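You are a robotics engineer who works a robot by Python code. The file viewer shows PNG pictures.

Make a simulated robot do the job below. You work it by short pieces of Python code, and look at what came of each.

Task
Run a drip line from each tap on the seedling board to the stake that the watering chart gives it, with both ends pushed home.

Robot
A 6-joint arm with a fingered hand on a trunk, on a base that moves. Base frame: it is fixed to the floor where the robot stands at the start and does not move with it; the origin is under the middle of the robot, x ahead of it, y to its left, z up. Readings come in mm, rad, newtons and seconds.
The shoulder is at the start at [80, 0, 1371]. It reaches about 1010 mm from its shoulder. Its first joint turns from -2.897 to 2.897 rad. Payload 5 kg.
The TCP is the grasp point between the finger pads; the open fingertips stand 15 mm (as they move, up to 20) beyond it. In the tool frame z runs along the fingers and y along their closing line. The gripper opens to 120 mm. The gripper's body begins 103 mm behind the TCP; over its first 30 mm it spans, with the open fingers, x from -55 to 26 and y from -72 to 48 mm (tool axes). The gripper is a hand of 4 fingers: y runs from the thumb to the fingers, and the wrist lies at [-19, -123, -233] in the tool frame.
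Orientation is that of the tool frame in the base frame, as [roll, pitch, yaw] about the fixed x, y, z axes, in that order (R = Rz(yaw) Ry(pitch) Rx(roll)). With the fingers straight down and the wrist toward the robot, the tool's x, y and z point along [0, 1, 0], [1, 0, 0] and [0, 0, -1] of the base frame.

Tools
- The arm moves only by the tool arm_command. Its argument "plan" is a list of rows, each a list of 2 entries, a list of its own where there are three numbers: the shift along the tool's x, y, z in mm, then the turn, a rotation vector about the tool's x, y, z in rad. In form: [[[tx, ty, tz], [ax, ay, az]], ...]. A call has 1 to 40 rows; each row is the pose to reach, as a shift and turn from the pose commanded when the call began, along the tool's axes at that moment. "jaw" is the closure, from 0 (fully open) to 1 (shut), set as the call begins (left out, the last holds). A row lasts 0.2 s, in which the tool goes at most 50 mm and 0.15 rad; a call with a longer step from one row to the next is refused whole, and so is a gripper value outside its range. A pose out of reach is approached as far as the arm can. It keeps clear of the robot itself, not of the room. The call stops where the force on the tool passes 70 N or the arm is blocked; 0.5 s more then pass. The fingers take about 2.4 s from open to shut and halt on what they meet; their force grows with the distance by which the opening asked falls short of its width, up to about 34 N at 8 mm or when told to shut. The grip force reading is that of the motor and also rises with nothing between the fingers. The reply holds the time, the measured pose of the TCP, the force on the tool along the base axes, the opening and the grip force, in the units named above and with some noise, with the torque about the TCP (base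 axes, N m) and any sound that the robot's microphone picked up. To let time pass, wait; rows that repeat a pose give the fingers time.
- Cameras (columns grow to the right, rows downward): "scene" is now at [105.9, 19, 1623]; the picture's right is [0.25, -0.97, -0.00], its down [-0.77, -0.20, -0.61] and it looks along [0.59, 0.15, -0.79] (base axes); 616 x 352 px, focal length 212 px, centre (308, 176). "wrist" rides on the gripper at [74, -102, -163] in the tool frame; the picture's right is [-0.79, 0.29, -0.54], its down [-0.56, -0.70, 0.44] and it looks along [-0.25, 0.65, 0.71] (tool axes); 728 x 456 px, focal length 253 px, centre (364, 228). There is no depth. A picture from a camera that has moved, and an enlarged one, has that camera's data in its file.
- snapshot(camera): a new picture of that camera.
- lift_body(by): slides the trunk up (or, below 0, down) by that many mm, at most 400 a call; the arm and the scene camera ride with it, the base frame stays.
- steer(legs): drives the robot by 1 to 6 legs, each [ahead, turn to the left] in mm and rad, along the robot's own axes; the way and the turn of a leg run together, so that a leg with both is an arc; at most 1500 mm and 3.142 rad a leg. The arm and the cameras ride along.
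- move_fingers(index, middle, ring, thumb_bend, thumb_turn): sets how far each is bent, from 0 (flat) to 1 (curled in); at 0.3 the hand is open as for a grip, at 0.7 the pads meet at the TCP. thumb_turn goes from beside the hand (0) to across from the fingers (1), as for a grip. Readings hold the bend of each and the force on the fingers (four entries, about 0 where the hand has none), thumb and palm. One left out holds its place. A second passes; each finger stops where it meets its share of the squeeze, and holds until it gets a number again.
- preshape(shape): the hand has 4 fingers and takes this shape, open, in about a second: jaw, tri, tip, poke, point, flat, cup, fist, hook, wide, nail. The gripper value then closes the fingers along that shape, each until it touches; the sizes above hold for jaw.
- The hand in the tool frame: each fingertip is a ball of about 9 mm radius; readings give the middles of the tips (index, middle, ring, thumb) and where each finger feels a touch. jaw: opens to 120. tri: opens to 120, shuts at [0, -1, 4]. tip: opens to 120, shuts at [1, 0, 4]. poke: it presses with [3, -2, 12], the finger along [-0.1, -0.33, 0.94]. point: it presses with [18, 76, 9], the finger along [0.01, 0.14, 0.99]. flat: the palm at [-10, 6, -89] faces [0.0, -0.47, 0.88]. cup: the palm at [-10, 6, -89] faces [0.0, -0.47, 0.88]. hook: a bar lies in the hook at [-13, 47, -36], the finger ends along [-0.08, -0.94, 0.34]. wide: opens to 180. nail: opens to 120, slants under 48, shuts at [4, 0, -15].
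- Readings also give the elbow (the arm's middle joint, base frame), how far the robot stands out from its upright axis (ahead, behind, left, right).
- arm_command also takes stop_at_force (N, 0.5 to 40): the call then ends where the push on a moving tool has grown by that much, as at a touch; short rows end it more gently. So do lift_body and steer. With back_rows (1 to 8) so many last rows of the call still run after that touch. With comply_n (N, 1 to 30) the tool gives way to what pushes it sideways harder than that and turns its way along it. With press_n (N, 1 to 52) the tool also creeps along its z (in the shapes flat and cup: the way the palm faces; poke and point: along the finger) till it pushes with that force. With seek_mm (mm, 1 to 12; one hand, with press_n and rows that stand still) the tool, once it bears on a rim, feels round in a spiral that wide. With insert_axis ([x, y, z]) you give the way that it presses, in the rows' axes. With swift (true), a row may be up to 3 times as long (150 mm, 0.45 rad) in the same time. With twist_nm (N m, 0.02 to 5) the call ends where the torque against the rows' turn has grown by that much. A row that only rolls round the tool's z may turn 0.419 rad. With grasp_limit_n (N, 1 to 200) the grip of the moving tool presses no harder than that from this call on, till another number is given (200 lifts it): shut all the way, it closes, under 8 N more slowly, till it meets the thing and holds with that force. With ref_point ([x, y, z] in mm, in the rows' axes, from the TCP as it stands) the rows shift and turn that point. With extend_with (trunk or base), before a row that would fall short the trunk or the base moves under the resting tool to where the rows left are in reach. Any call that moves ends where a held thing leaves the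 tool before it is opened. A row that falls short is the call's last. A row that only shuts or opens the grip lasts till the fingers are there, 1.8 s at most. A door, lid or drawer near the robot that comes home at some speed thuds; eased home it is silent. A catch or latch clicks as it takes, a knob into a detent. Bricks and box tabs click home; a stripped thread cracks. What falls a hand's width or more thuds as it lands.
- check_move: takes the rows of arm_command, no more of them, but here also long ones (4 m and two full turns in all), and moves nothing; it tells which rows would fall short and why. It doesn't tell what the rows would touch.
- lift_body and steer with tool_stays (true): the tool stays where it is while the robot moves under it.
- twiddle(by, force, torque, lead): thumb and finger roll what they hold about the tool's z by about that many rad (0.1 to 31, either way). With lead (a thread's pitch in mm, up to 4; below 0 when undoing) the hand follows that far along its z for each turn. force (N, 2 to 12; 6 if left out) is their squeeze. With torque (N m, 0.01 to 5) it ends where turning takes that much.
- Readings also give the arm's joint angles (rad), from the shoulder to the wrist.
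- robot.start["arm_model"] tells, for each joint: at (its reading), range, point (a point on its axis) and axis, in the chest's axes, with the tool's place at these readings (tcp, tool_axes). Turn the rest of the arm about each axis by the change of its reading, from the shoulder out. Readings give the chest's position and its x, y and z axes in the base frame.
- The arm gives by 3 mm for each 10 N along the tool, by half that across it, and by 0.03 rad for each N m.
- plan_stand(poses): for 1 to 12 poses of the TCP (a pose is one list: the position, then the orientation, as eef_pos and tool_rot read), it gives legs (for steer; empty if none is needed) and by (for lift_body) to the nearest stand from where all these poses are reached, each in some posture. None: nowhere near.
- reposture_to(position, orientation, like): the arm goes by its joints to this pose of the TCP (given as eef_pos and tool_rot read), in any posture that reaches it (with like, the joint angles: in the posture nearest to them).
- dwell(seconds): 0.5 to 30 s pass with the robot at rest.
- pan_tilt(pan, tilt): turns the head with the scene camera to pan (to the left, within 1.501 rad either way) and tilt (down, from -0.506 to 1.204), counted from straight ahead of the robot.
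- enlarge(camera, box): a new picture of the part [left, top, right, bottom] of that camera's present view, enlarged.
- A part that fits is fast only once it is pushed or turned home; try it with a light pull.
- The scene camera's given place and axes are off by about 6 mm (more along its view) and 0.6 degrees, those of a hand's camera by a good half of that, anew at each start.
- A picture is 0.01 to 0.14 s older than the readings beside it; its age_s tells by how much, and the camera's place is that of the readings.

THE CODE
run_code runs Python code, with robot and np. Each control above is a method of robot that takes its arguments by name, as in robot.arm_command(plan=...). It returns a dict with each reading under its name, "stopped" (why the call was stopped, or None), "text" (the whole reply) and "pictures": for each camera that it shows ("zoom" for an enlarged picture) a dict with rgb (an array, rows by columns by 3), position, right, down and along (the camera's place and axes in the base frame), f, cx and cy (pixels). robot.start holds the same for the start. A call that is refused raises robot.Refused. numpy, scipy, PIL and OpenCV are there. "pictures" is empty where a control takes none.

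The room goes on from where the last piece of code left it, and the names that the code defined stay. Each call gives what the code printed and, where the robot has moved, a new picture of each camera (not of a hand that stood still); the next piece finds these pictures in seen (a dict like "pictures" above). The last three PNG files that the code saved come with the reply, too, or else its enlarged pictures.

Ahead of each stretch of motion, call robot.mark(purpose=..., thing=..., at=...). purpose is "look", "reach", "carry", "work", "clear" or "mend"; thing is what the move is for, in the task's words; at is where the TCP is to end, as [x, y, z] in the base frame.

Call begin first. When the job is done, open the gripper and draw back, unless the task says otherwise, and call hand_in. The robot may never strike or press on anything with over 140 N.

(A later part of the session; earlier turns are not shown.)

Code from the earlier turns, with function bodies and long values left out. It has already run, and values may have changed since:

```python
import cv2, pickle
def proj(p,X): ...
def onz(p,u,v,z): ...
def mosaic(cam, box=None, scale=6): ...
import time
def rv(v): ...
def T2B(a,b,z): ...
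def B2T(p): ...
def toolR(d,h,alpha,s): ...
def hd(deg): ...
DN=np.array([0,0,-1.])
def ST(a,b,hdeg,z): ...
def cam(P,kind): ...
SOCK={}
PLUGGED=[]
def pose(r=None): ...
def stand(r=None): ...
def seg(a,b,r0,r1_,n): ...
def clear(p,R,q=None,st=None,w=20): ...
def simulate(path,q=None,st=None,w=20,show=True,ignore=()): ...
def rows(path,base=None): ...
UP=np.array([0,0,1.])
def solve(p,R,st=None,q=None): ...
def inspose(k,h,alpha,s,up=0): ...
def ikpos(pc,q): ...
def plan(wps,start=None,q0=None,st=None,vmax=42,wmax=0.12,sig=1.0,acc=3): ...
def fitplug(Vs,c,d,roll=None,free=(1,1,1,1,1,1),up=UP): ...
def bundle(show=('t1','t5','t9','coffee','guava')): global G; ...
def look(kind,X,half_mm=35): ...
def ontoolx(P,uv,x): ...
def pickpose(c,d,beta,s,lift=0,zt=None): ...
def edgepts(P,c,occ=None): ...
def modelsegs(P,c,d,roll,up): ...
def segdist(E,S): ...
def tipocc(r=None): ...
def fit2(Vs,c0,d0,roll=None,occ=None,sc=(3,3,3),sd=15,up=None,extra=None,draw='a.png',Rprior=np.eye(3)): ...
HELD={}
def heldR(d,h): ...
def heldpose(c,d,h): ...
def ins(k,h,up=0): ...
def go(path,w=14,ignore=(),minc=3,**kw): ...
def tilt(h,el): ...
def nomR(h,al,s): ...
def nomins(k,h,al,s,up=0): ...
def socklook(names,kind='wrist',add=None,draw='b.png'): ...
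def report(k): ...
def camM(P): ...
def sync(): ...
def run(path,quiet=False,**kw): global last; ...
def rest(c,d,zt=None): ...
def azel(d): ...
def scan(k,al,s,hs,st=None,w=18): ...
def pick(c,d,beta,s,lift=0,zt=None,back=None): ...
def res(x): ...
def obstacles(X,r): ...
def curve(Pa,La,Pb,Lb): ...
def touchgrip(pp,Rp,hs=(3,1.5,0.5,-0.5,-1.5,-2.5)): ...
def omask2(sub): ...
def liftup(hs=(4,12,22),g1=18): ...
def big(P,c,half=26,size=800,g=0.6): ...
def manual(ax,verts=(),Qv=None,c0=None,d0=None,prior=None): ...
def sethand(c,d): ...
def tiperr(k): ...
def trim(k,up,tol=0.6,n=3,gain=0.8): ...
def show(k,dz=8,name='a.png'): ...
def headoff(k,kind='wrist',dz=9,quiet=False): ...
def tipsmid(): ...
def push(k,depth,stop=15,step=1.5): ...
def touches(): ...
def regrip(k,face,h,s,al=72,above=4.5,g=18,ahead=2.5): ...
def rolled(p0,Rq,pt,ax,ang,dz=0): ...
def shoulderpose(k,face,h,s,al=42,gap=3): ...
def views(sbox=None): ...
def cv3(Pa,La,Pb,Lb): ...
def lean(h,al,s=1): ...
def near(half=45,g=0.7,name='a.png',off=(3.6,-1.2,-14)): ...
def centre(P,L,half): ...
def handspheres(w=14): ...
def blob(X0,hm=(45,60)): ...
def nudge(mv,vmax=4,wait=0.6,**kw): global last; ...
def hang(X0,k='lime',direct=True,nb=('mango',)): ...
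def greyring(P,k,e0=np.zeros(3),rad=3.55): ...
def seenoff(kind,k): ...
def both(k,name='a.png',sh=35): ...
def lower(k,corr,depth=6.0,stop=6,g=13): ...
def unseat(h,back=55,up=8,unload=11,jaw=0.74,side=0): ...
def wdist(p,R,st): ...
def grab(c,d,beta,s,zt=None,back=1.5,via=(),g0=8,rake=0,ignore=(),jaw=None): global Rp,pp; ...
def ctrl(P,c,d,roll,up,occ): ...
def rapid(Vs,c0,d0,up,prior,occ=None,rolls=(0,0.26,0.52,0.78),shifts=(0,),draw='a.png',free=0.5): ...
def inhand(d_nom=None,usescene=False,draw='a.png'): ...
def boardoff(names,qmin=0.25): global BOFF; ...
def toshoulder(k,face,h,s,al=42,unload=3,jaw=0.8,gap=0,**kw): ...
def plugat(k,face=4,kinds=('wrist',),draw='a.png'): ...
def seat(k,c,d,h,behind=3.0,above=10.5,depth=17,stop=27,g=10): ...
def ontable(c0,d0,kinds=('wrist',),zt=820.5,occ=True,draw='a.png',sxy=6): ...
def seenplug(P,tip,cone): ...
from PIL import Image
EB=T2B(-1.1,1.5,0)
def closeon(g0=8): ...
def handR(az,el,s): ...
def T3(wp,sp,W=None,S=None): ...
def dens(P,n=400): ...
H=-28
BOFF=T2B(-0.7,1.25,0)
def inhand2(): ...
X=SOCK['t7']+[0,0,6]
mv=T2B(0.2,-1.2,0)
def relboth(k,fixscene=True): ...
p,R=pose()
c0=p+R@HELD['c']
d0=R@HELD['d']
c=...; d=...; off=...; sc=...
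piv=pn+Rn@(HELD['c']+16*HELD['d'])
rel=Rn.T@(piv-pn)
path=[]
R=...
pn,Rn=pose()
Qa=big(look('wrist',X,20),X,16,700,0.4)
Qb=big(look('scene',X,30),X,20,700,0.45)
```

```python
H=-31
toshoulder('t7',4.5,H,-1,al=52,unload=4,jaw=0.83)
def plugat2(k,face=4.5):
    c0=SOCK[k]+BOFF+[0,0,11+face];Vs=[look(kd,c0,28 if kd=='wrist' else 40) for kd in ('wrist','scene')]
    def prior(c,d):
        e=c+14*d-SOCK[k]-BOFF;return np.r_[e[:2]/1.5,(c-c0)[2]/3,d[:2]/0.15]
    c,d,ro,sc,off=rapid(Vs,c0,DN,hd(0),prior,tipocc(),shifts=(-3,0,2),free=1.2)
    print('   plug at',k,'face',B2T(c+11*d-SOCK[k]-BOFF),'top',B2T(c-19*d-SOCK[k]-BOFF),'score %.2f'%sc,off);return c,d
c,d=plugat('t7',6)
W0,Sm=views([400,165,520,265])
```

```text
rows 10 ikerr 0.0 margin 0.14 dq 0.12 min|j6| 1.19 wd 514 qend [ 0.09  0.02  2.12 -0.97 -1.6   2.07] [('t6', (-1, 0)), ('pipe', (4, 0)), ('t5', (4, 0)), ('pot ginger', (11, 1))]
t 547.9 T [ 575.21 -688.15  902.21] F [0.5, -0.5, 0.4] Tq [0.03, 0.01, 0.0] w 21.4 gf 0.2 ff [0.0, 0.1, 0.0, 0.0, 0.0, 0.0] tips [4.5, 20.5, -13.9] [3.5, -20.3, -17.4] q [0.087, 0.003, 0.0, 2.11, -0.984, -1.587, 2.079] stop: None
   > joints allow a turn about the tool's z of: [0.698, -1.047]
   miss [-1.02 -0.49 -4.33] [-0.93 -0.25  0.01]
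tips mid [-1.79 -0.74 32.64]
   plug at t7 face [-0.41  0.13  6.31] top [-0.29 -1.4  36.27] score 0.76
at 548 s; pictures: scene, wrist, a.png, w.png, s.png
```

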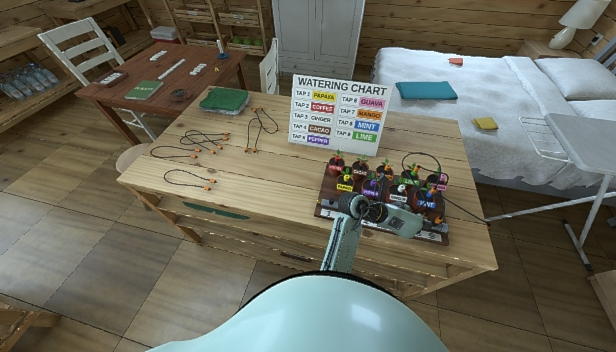

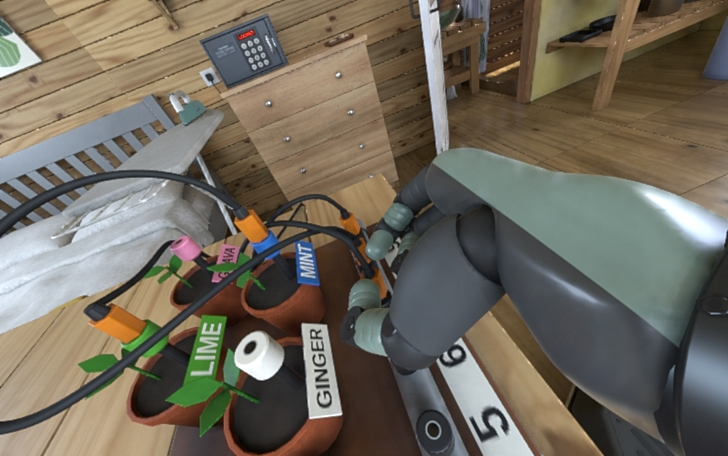

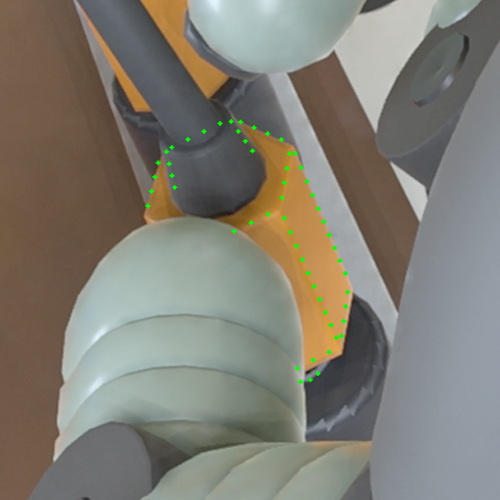

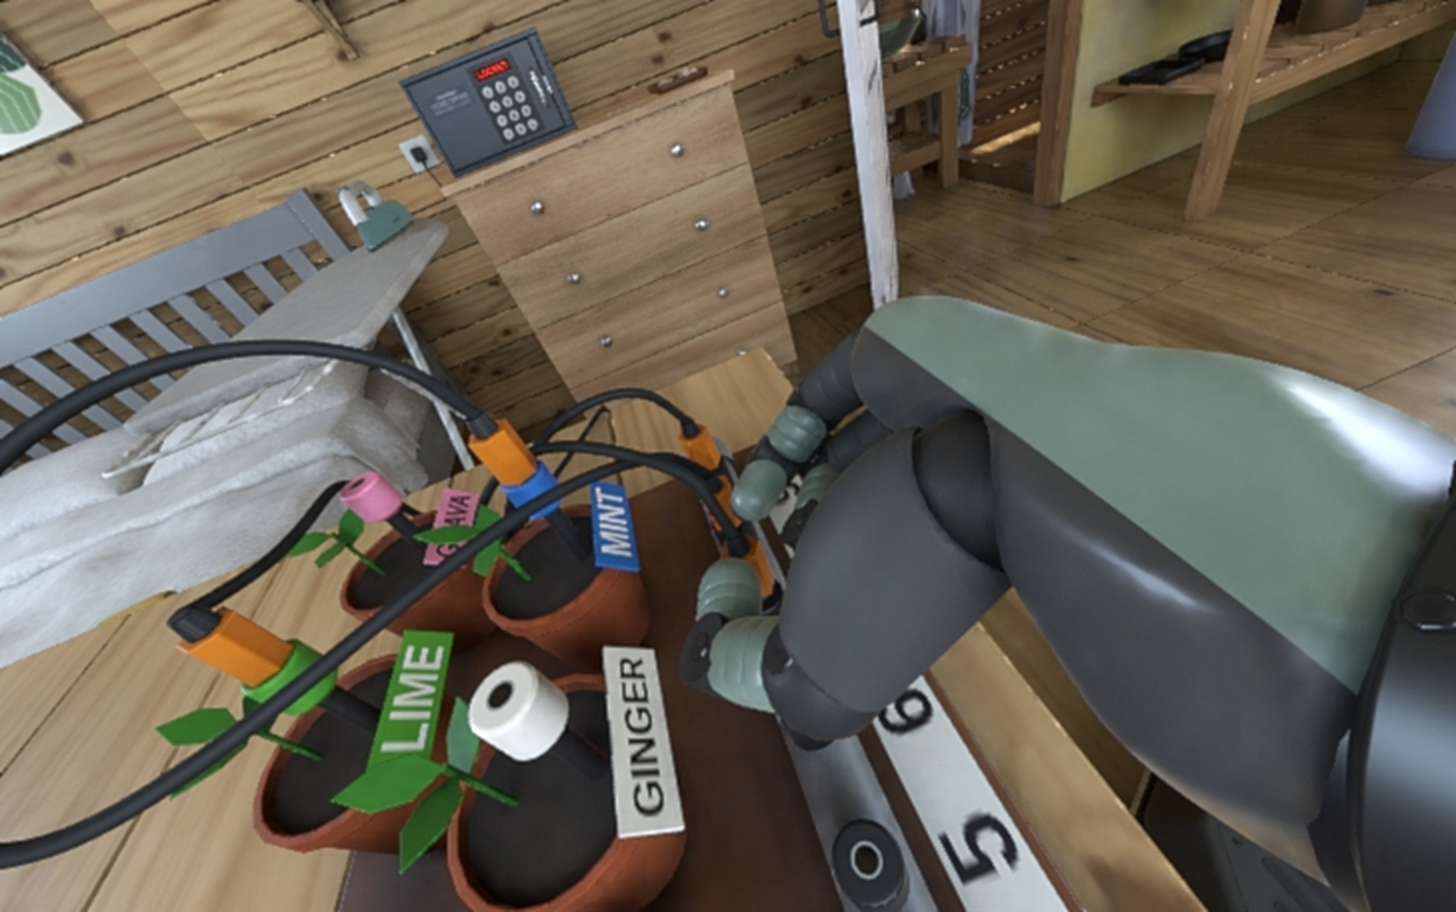

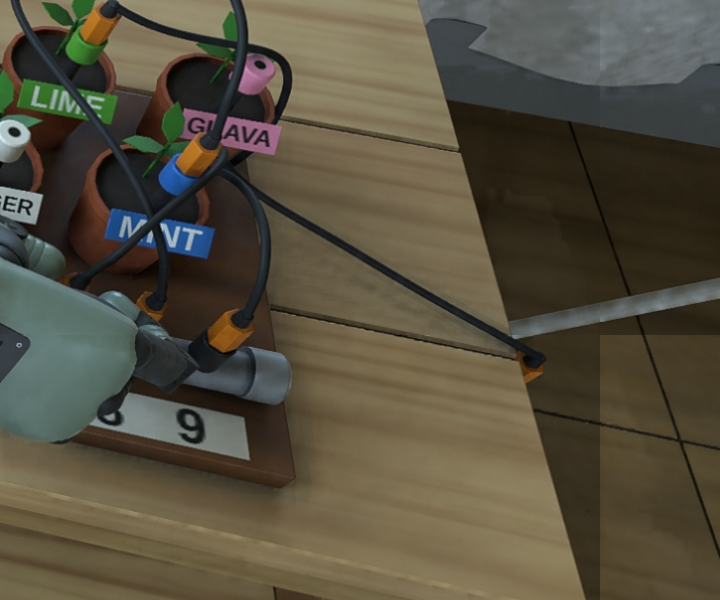

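```python
ok=seat('t7',c,d,H,behind=4.5,depth=19);print(ok)
X=SOCK['t7']+[0,0,14]
Qa=big(look('wrist',X,30),X,28,700,0.5);Image.fromarray(Qa['show']).save('b.png')
```

```text
move [-2.35  1.52  6.13]
tips mid [-0.38  0.42 37.27] 0.0 [9.2, 0.0, 0.0, 0.0, 10.4, 0.0]
   touch offsets [-5.1 -6.5  5.9] [-5.9  6.2 10.9]
t 552.2 T [ 571.79 -685.56  900.39] F [-1.9, -0.6, 25.0] Tq [0.07, 0.1, 0.01] w 2.4 gf 9.8 ff [25.9, 0.1, 0.0, 0.0, 22.7, 0.1] tips [6.5, 7.6, -13.6] [5.8, -14.6, -16.1] q [0.08, -0.01, 0.0, 2.108, -0.991, -1.576, 2.105] stop: None
   > mean force: [-1.5, -0.66, 23.88]
   > touch: [[0.5, 3.0, -6.6], -, -, [1.2, -9.4, -5.7]]
   > joints allow a turn about the tool's z of: [0.873, -1.047]
   > heard: snap
   miss [-2.45  1.41 11.99] [ 0.07 -0.77 -0.14]
tips mid [-1.78  3.86 31.89]
True
at 552 s; pictures: scene, wrist, b.png
```

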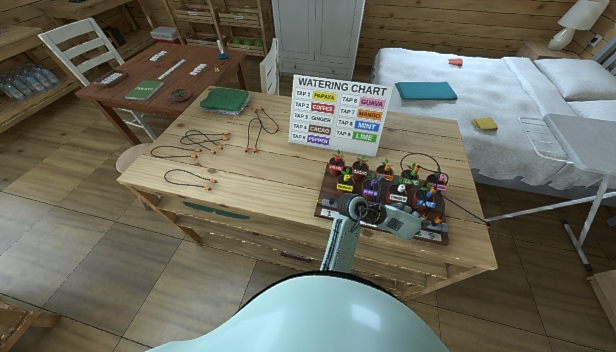

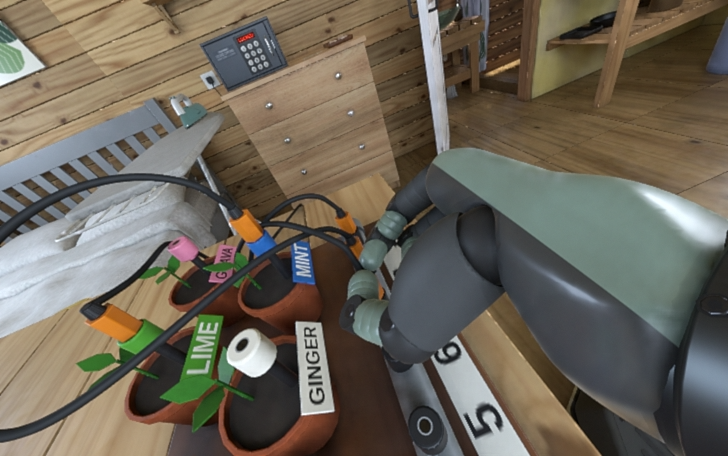

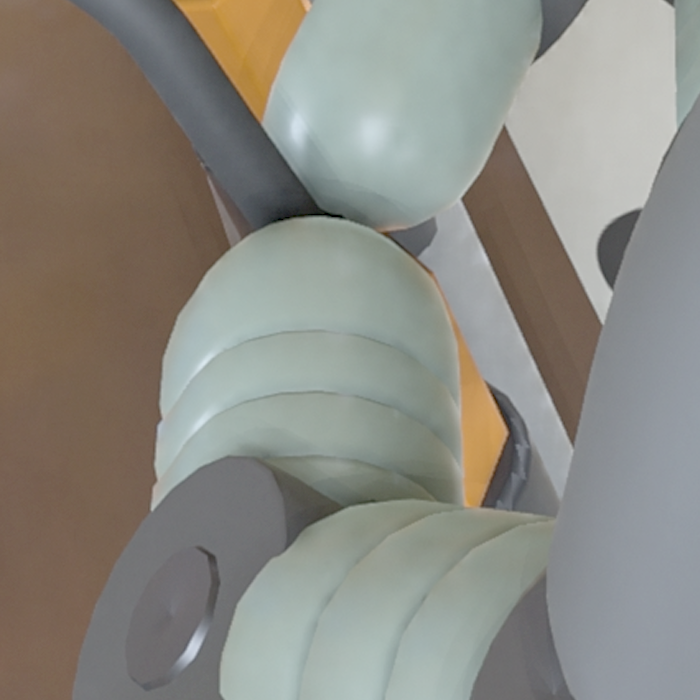

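```python
unseat(H,back=48,up=14,unload=9,jaw=0.78,side=4);PLUGGED.append('t7')
W0,Sm=views([385,135,525,275])
```

```text
t 554.3 T [ 534.28 -659.04  916.23] F [-0.4, -0.2, -0.8] Tq [-0.01, -0.03, -0.02] w 28.1 gf 0.0 ff [0.0, 0.0, 0.1, 0.0, 0.1, 0.0] tips [3.2, 23.0, -14.7] [2.4, -23.2, -16.9] q [0.002, -0.082, 0.0, 2.246, -1.031, -1.674, 2.075] stop: None
   > joints allow a turn about the tool's z of: [0.524, -0.698]
   miss [ 1.58 -1.62 -9.16] [-0.11  0.73 -0.06]
at 554 s; pictures: scene, wrist, w.png, s.png
```

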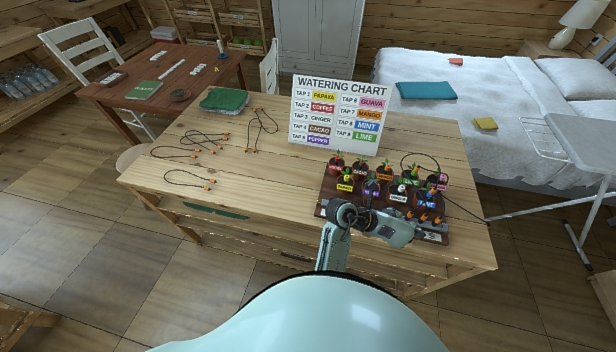

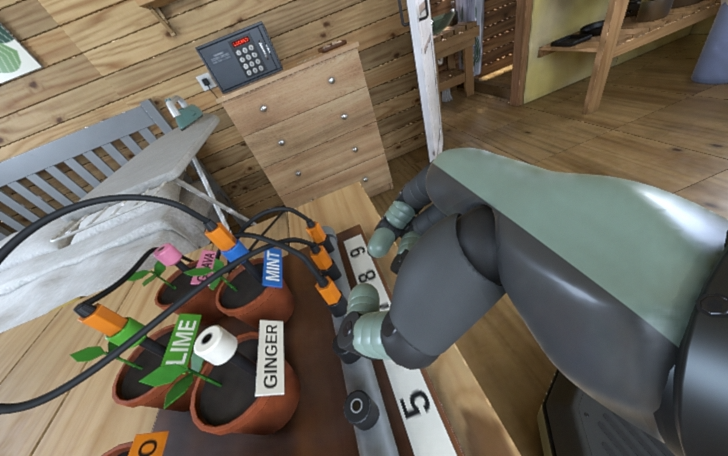

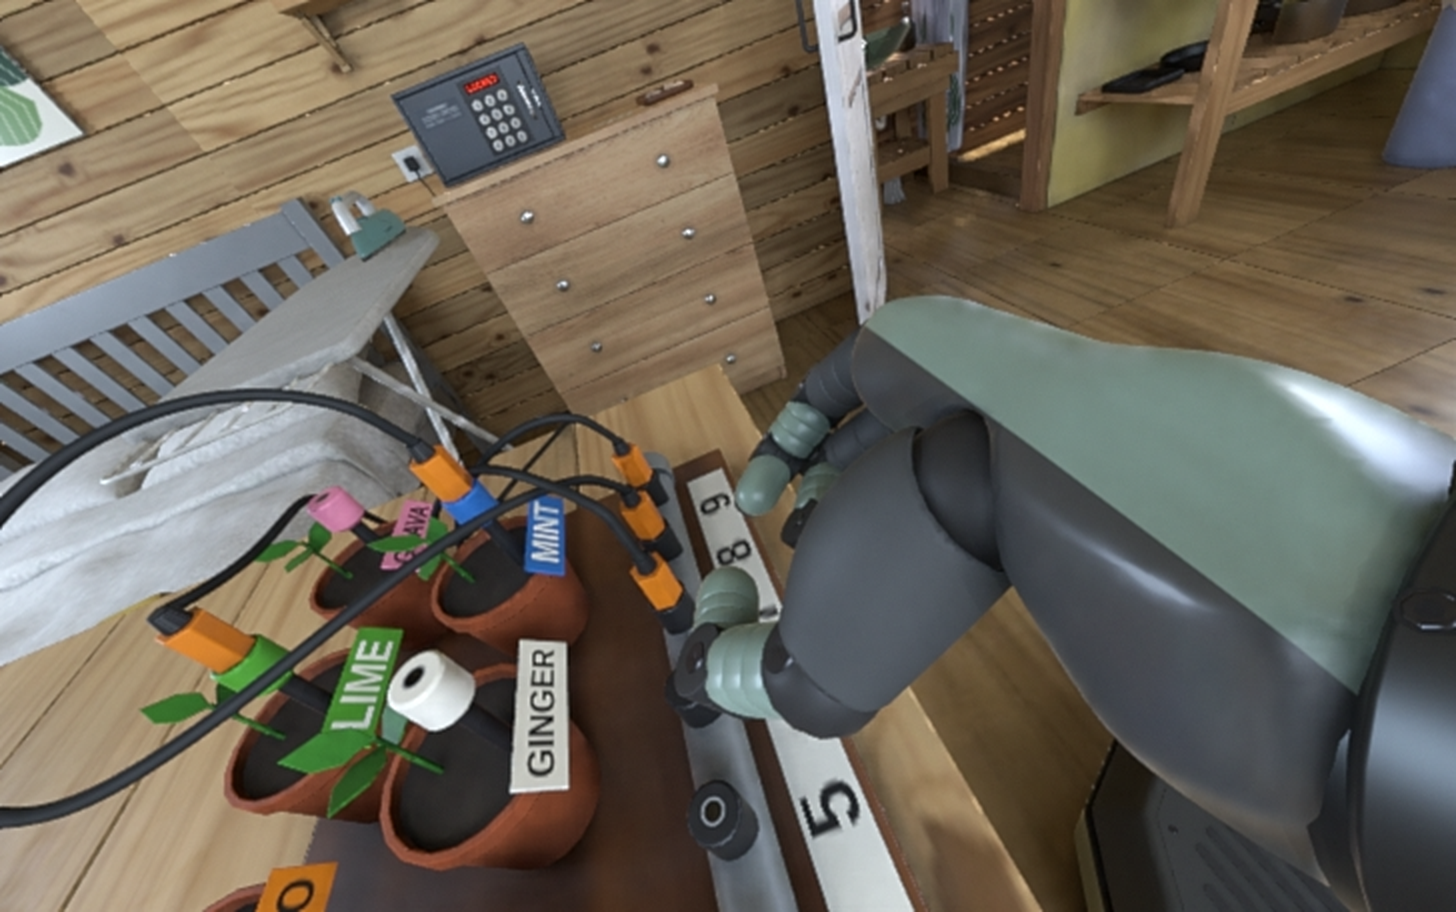

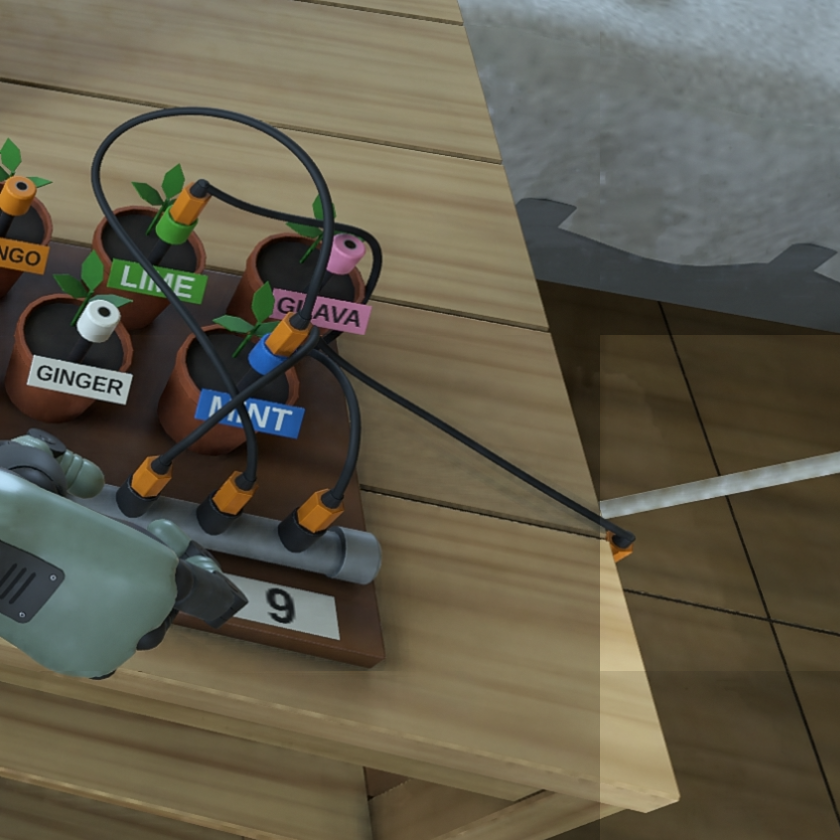

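```python
Za=cam(mosaic('scene',[425,180,455,210],6),'scene');Zb=cam(mosaic('scene',[474,210,504,240],6),'scene')
Image.fromarray(np.hstack([np.array(Image.fromarray(Z_['rgb']).resize((720,720),Image.LANCZOS)) for Z_ in (Za,Zb)])).save('s.png')
Zc=cam(mosaic('wrist',[200,190,330,300],6),'wrist');Image.fromarray(Zc['rgb']).resize((1170,990),Image.LANCZOS).save('w.png')
for al in (45,55,62,70):
    print('alpha',al);scan('mango',al,-1,[-45,-30,-15,0])
```

```text
alpha 45
  h -45 [ 0.55  1.52 -1.08 -1.95  2.23] [('leaf pepper', 3), ('leaf mango', 11), ('pepper', 16)]
  h -30 [ 0.43  1.73 -0.99 -1.79  2.03] [('leaf pepper', 5), ('leaf mango', 13), ('leaf ginger', 13)]
  h -15 [ 0.33  1.9  -0.83 -1.62  1.82] [('leaf ginger', 2), ('leaf pepper', 8), ('leaf mango', 15)]
  h 0 [ 0.25  2.02 -0.6  -1.47  1.58] [('leaf ginger', 0), ('ginger', 13), ('leaf pepper', 17)]
alpha 55
  h -45 [ 0.49  1.53 -1.17 -1.85  2.37] [('leaf pepper', -4), ('pepper', 1), ('leaf mango', 10)]
  h -30 [ 0.36  1.75 -1.07 -1.66  2.18] [('leaf pepper', -3), ('pepper', 7), ('leaf ginger', 10)]
  h -15 [ 0.24  1.92 -0.89 -1.46  1.98] [('leaf ginger', -3), ('leaf pepper', 2), ('ginger', 10)]
  h 0 [ 0.16  2.04 -0.62 -1.27  1.73] [('leaf ginger', -8), ('ginger', 2), ('leaf pepper', 13)]
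alpha 62
  h -45 [ 0.46  1.51 -1.24 -1.78  2.48] [('pepper', -10), ('leaf pepper', -9), ('leaf mango', 9)]
  h -30 [ 0.31  1.74 -1.13 -1.57  2.31] [('leaf pepper', -8), ('pepper', -4), ('leaf ginger', 8)]
  h -15 [ 0.19  1.91 -0.95 -1.34  2.11] [('leaf ginger', -4), ('leaf pepper', 1), ('pepper', 5)]
  h 0 [ 0.11  2.03 -0.66 -1.13  1.85] [('leaf ginger', -13), ('ginger', -8), ('leaf pepper', 13)]
alpha 70
  h -45 [ 0.42  1.48 -1.33 -1.71  2.62] [('pepper', -19), ('leaf pepper', -8), ('leaf papaya', -2)]
  h -30 [ 0.27  1.71 -1.22 -1.47  2.47] [('pepper', -16), ('leaf pepper', -8), ('papaya', -5)]
  h -15 [ 0.14  1.88 -1.04 -1.22  2.29] [('leaf ginger', -5), ('leaf pepper', -4), ('pepper', -4)]
  h 0 [ 0.05  2.   -0.73 -0.96  2.02] [('leaf ginger', -15), ('ginger', -14), ('pepper', 2)]
at 554 s; pictures: s.png, w.png
```

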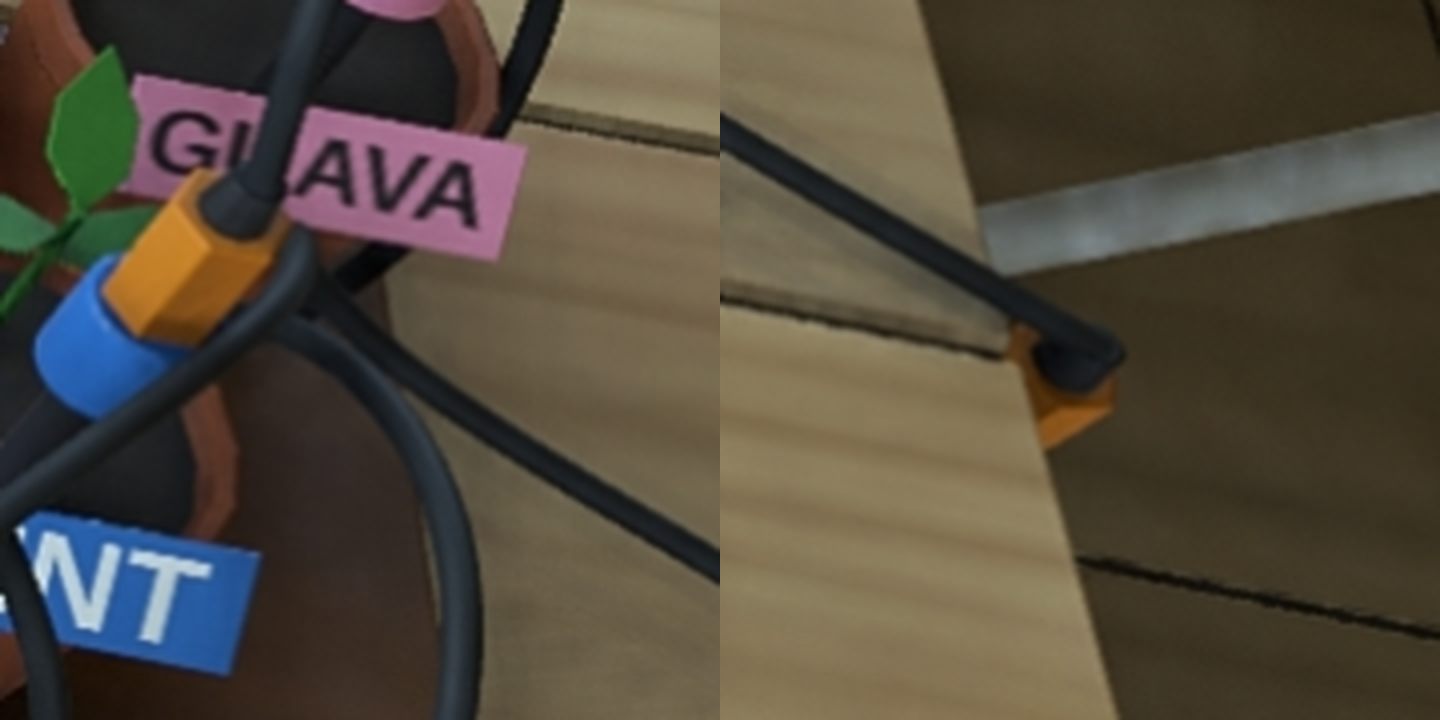

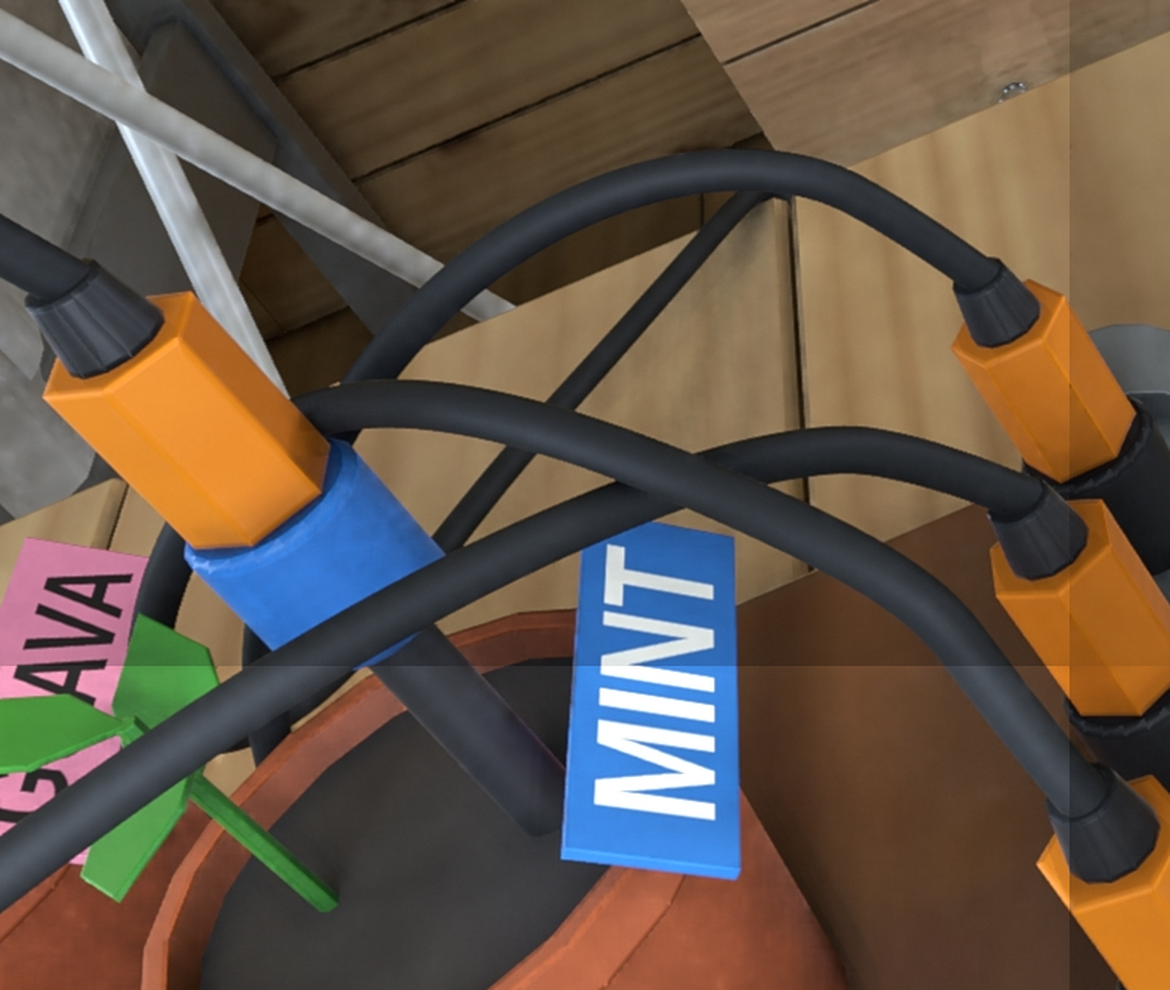

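```python
top=onz(Zb,(1098-720)/4,352/4,824);print(B2T(top))
for px in ((985,235),(1050,455),(1117,715),(925,10)): print('edge',B2T(onz(Zb,(px[0]-720)/4,px[1]/4,820)))
cB=top-[0,0,19]
def sideR(al): return toolR(DN,hd(90),np.radians(al),-1)
PIN=np.array([3.8,-0.6,-15.8])
for st,name in ((stand(),'now'),(ST(51,-442,0,1200),'low'),(ST(130,-442,0,1291),'fwd')):
    for al in (0,6,12,20):
        R=sideR(al);p=cB-R@PIN;print(name,al,round(wdist(p,R,st)),solve(p,R,st))
print(np.round(azel(sideR(6)[:,0])),np.round(azel(sideR(6)[:,1])))
```

```text
[ 638.22 -987.02  824.  ]
edge [ 657.88 -978.22  820.  ]
edge [ 620.93 -978.81  820.  ]
edge [ 579.47 -978.09  820.  ]
edge [ 698.15 -978.57  820.  ]
now 0 738 [ 0.96  0.93  0.    0.58  0.57 -1.18 -1.1 ]
now 6 757 None
now 12 776 None
now 20 802 None
low 0 709 [ 0.98  0.92  0.    0.88  0.53 -1.42 -0.95]
low 6 728 [ 0.99  1.    0.    0.7   0.59 -1.42 -0.96]
low 12 748 [ 1.01  1.14  0.    0.4   0.66 -1.36 -1.02]
low 20 774 None
fwd 0 699 [ 1.08  0.74  0.    0.96  0.57 -1.39 -1.09]
fwd 6 719 [ 1.09  0.82  0.    0.8   0.62 -1.4  -1.1 ]
fwd 12 739 [ 1.11  0.93  0.    0.56  0.67 -1.39 -1.13]
fwd 20 767 None
[90.  6.] [-0.  0.]
at 554 s; pictures: none, as the robot has not moved
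```

```python
Rs_=sideR(6);ps_=cB+T2B(0,-2,1)-Rs_@PIN
robot.mark(purpose='mend',thing='hanging end of the drip line from tap 7',at=ps_.round().tolist())
path=plan([(T2B(515,-690,975),None),(T2B(520,-830,1000),None),(T2B(600,-950,975),None),(ps_+[0,0,140],Rs_,'j')],vmax=40,wmax=0.14)
go(path,w=27,jaw=0.76)
last=robot.lift_body(by=-92);time.sleep(0.3);sync();print(B2T(pose()[0]),last['stopped'],stand())
W0,Sm=views([440,150,560,290])
```

```text
rows 20 ikerr 0.0 margin 0.10 dq 0.26 min|j6| 1.51 wd 719 qend [ 0.98  1.02  0.79  0.58 -1.51 -0.9 ] [('t7', (42, 0)), ('t6', (51, 0)), ('t5', (53, 0)), ('t8', (63, 0))]
t 558.8 T [ 637.11 -989.85  926.77] F [0.3, 0.1, -0.9] Tq [0.03, 0.01, 0.02] w 28.9 gf 0.0 ff [0.0, 0.0, 0.1, 0.0, 0.1, 0.1] tips [4.1, 23.9, -15.2] [2.9, -23.5, -16.8] q [0.984, 1.025, 0.0, 0.791, 0.583, -1.515, -0.901] stop: None
   > joints allow a turn about the tool's z of: [2.269, -0.175]
   miss [-1.71  1.3  -3.12] [0.22 0.19 0.14]
[ 636.15 -990.43  836.84] None (204.1, -395.1, np.float64(0.359262220252049), 1198.1)
at 561 s; pictures: scene, wrist, w.png, s.png
```

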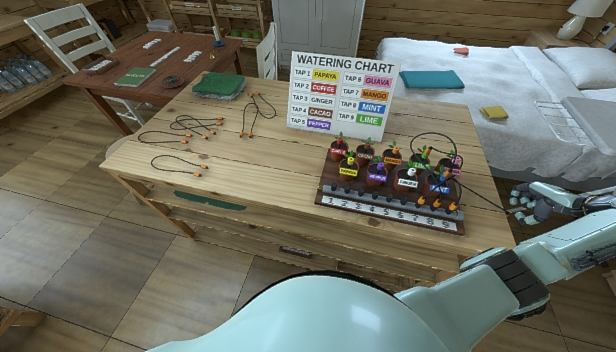

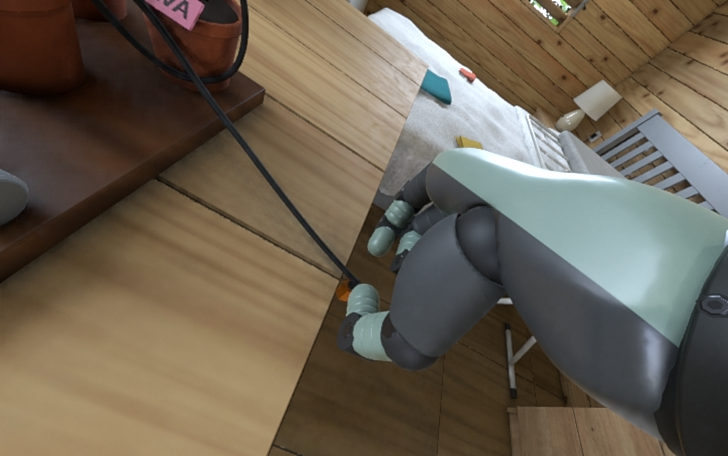

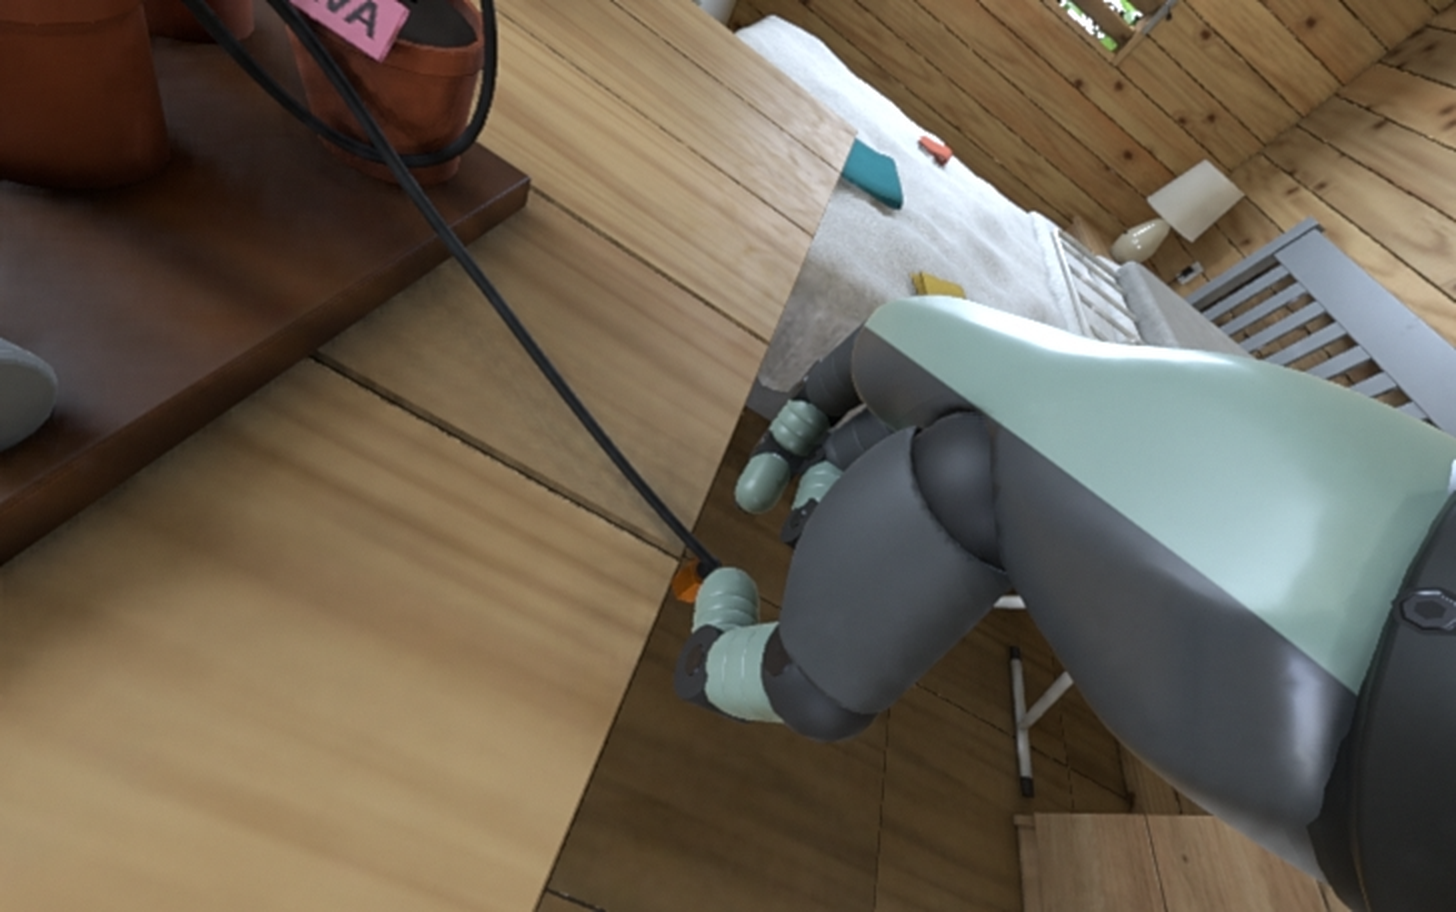

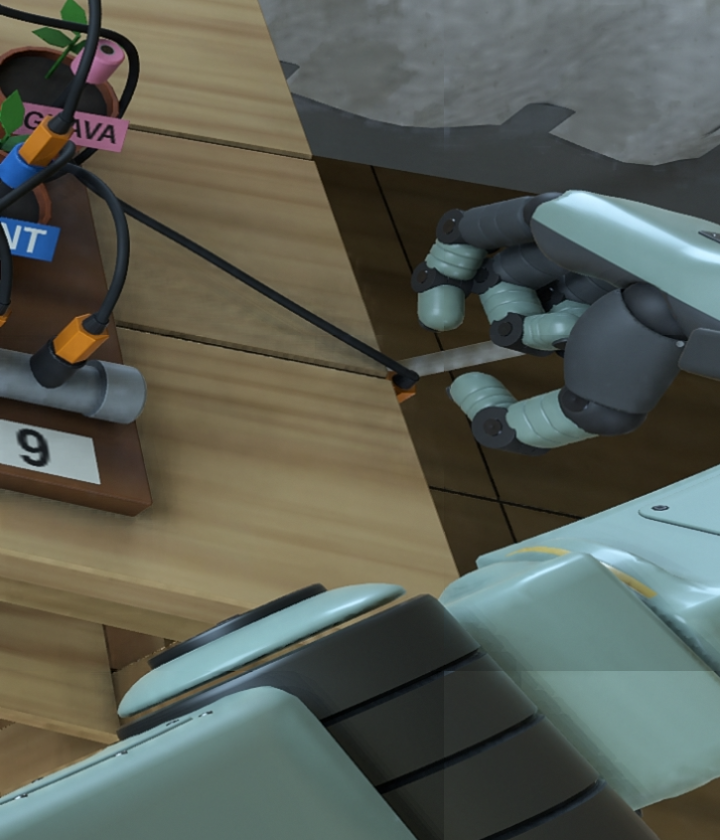

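```python
r=T3((712,567),(412,377));print(B2T(r[0]),r[1])
for px in ((852,135),(770,342),(683,557),(548,888)): print('edge',B2T(onz(W0,px[0]/2,px[1]/2,820)))
c0=r[0]-[0,0,19];Vs=[look('wrist',c0,30),look('scene',c0,40)]
Qa=big(Vs[0],c0+[0,0,8],24,700,0.5);Qb=big(Vs[1],c0+[0,0,8],24,700,0.5);ims=[]
for Q in (Qa,Qb):
    im=Q['show'].copy()
    for t_ in (19,11,-11,-20): u=proj(Q,c0+[0,0,t_]);cv2.circle(im,(int(u[0]),int(u[1])),4,(0,255,0),1)
    ims.append(im)
Image.fromarray(np.hstack(ims)).save('a.png')
print(B2T(tipsmid()))
```

```text
[ 641.85 -991.91  817.62] [0.6196822218950752, 0.6196822218951147]
edge [1229.31 -971.13  820.  ]
edge [ 795.51 -977.01  820.  ]
edge [ 637.25 -978.44  820.  ]
edge [ 529.53 -979.13  820.  ]
[ 636.36 -988.7   853.13]
at 561 s; pictures: a.png
```

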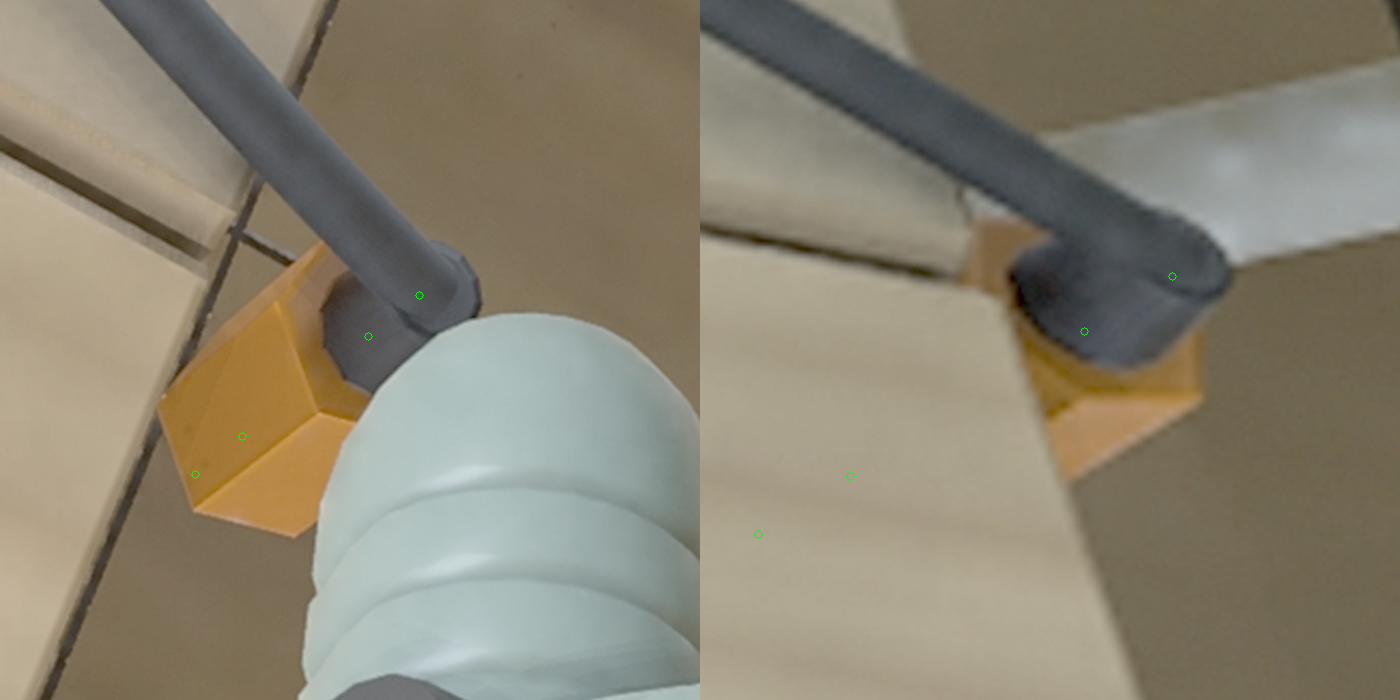

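```python
c,d,ro,sc,off=rapid([Vs[0]],c0,DN,hd(0),lambda c,d:np.r_[(c-19*d-r[0])/0.8,d[:2]/0.06],tipocc(),free=1.2)
print(B2T(c),np.round(azel(d)),sc,np.degrees(ro)%60)
Rs_=sideR(3);ps_=c+[0,0,1.5]-Rs_@PIN;print(wdist(ps_,Rs_,stand()),solve(ps_,Rs_))
path=plan([(ps_+[0,0,32],Rs_),(ps_,Rs_)],vmax=10,sig=0.6)
go(path+[path[-1]],w=29,ignore=('table',),stop_at_force=5)
print(B2T(tipsmid()-c))
Qn=near(45,name='b.png')
c,d,ro,sc,off=rapid([look('wrist',c,30)],c,d,hd(0),lambda c_,d_:np.r_[(c_-c)/1.5,d_[:2]/0.06],tipocc(),free=1.2);print(B2T(c),np.round(azel(d)),sc,np.degrees(ro)%60,'in tool',pose()[1].T@(c-tipsmid()))
```

```text
[ 642.26 -992.39  799.4 ] [175. -89.] 0.6780880361298298 15.735150180244807
726.1558740014605 [ 0.97  0.99  0.    0.73  0.56 -1.39 -0.98]
rows 9 ikerr 0.0 margin 0.49 dq 0.03 min|j6| 1.39 wd 726 qend [ 0.97  0.99  0.73  0.56 -1.39 -0.98] [('t9', (133, 8)), ('board', (135, 7)), ('pipe', (135, 8)), ('pot guava', (161, 0))]
t 563.2 T [ 643.42 -995.46  783.98] F [0.8, 0.7, -0.3] Tq [0.01, -0.02, -0.02] w 28.9 gf 0.1 ff [0.1, 0.1, 0.1, 0.0, 0.1, 0.0] tips [4.1, 23.9, -15.2] [2.9, -23.5, -16.8] q [0.969, 0.991, 0.0, 0.717, 0.557, -1.381, -0.977] stop: None
   > joints allow a turn about the tool's z of: [2.094, -0.175]
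   miss [ 0.56 -0.1  -0.94] [-0.14  0.15  0.11]
[ 1.41 -0.39  0.74]
[ 642.83 -993.04  799.88] [-45. -88.] 0.5391067275722953 16.28243867818694 in tool [-0.27 -0.84  0.25]
at 563 s; pictures: scene, wrist, b.png, a.png
```

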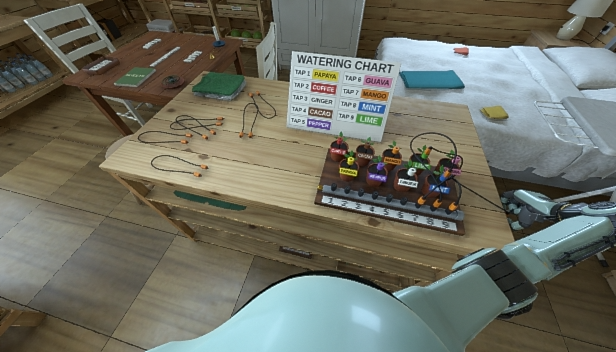

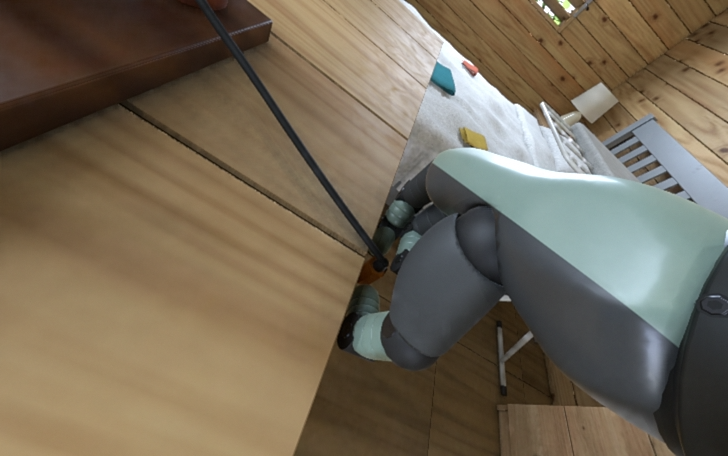

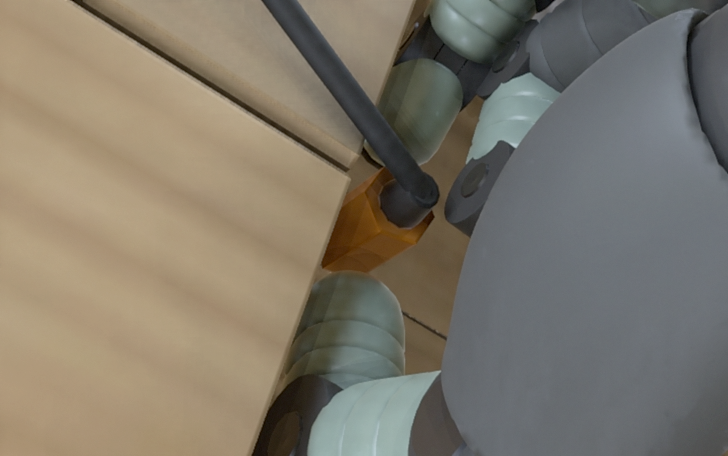

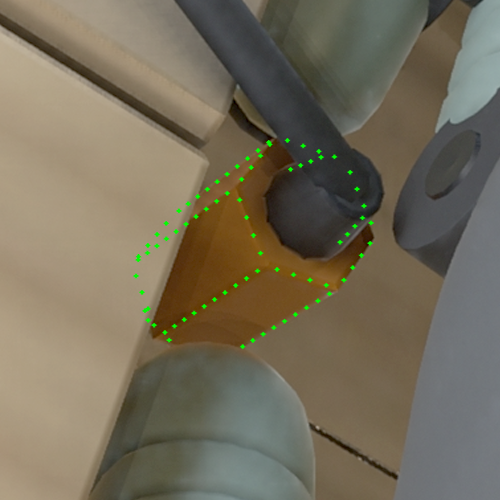

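```python
pn,Rn=pose();pq=pn+T2B(-0.5,-0.8,1.5)
run([(pq,Rn)]*6,jaw=1.0,grasp_limit_n=10)
ti=np.array(last['fingertips']);print('gap',np.linalg.norm(ti[0]-ti[3]));touches()
Qn=near(45,name='b.png')
```

```text
t 564.9 T [ 642.57 -994.88  784.41] F [0.4, 0.3, -0.3] Tq [0.01, 0.0, 0.01] w 8.3 gf 10.3 ff [7.5, 0.0, 0.1, 0.0, 7.6, 0.0] tips [4.7, 10.8, -15.4] [1.8, -16.9, -17.5] q [0.969, 0.991, 0.0, 0.717, 0.557, -1.382, -0.976] stop: None
   > mean force: [-0.2, 0.1, 0.08]
   > touch: [[5.0, 5.1, -15.0], -, -, [1.8, -9.3, -16.8]]
   > joints allow a turn about the tool's z of: [2.094, -0.175]
   miss [-0.35  1.38 -1.08] [-0.09  0.01  0.06]
gap 27.930449334015375
   touch offsets [ 0.3 -5.7  0.4] [0.  7.6 0.7]
at 565 s; pictures: scene, wrist, b.png
```

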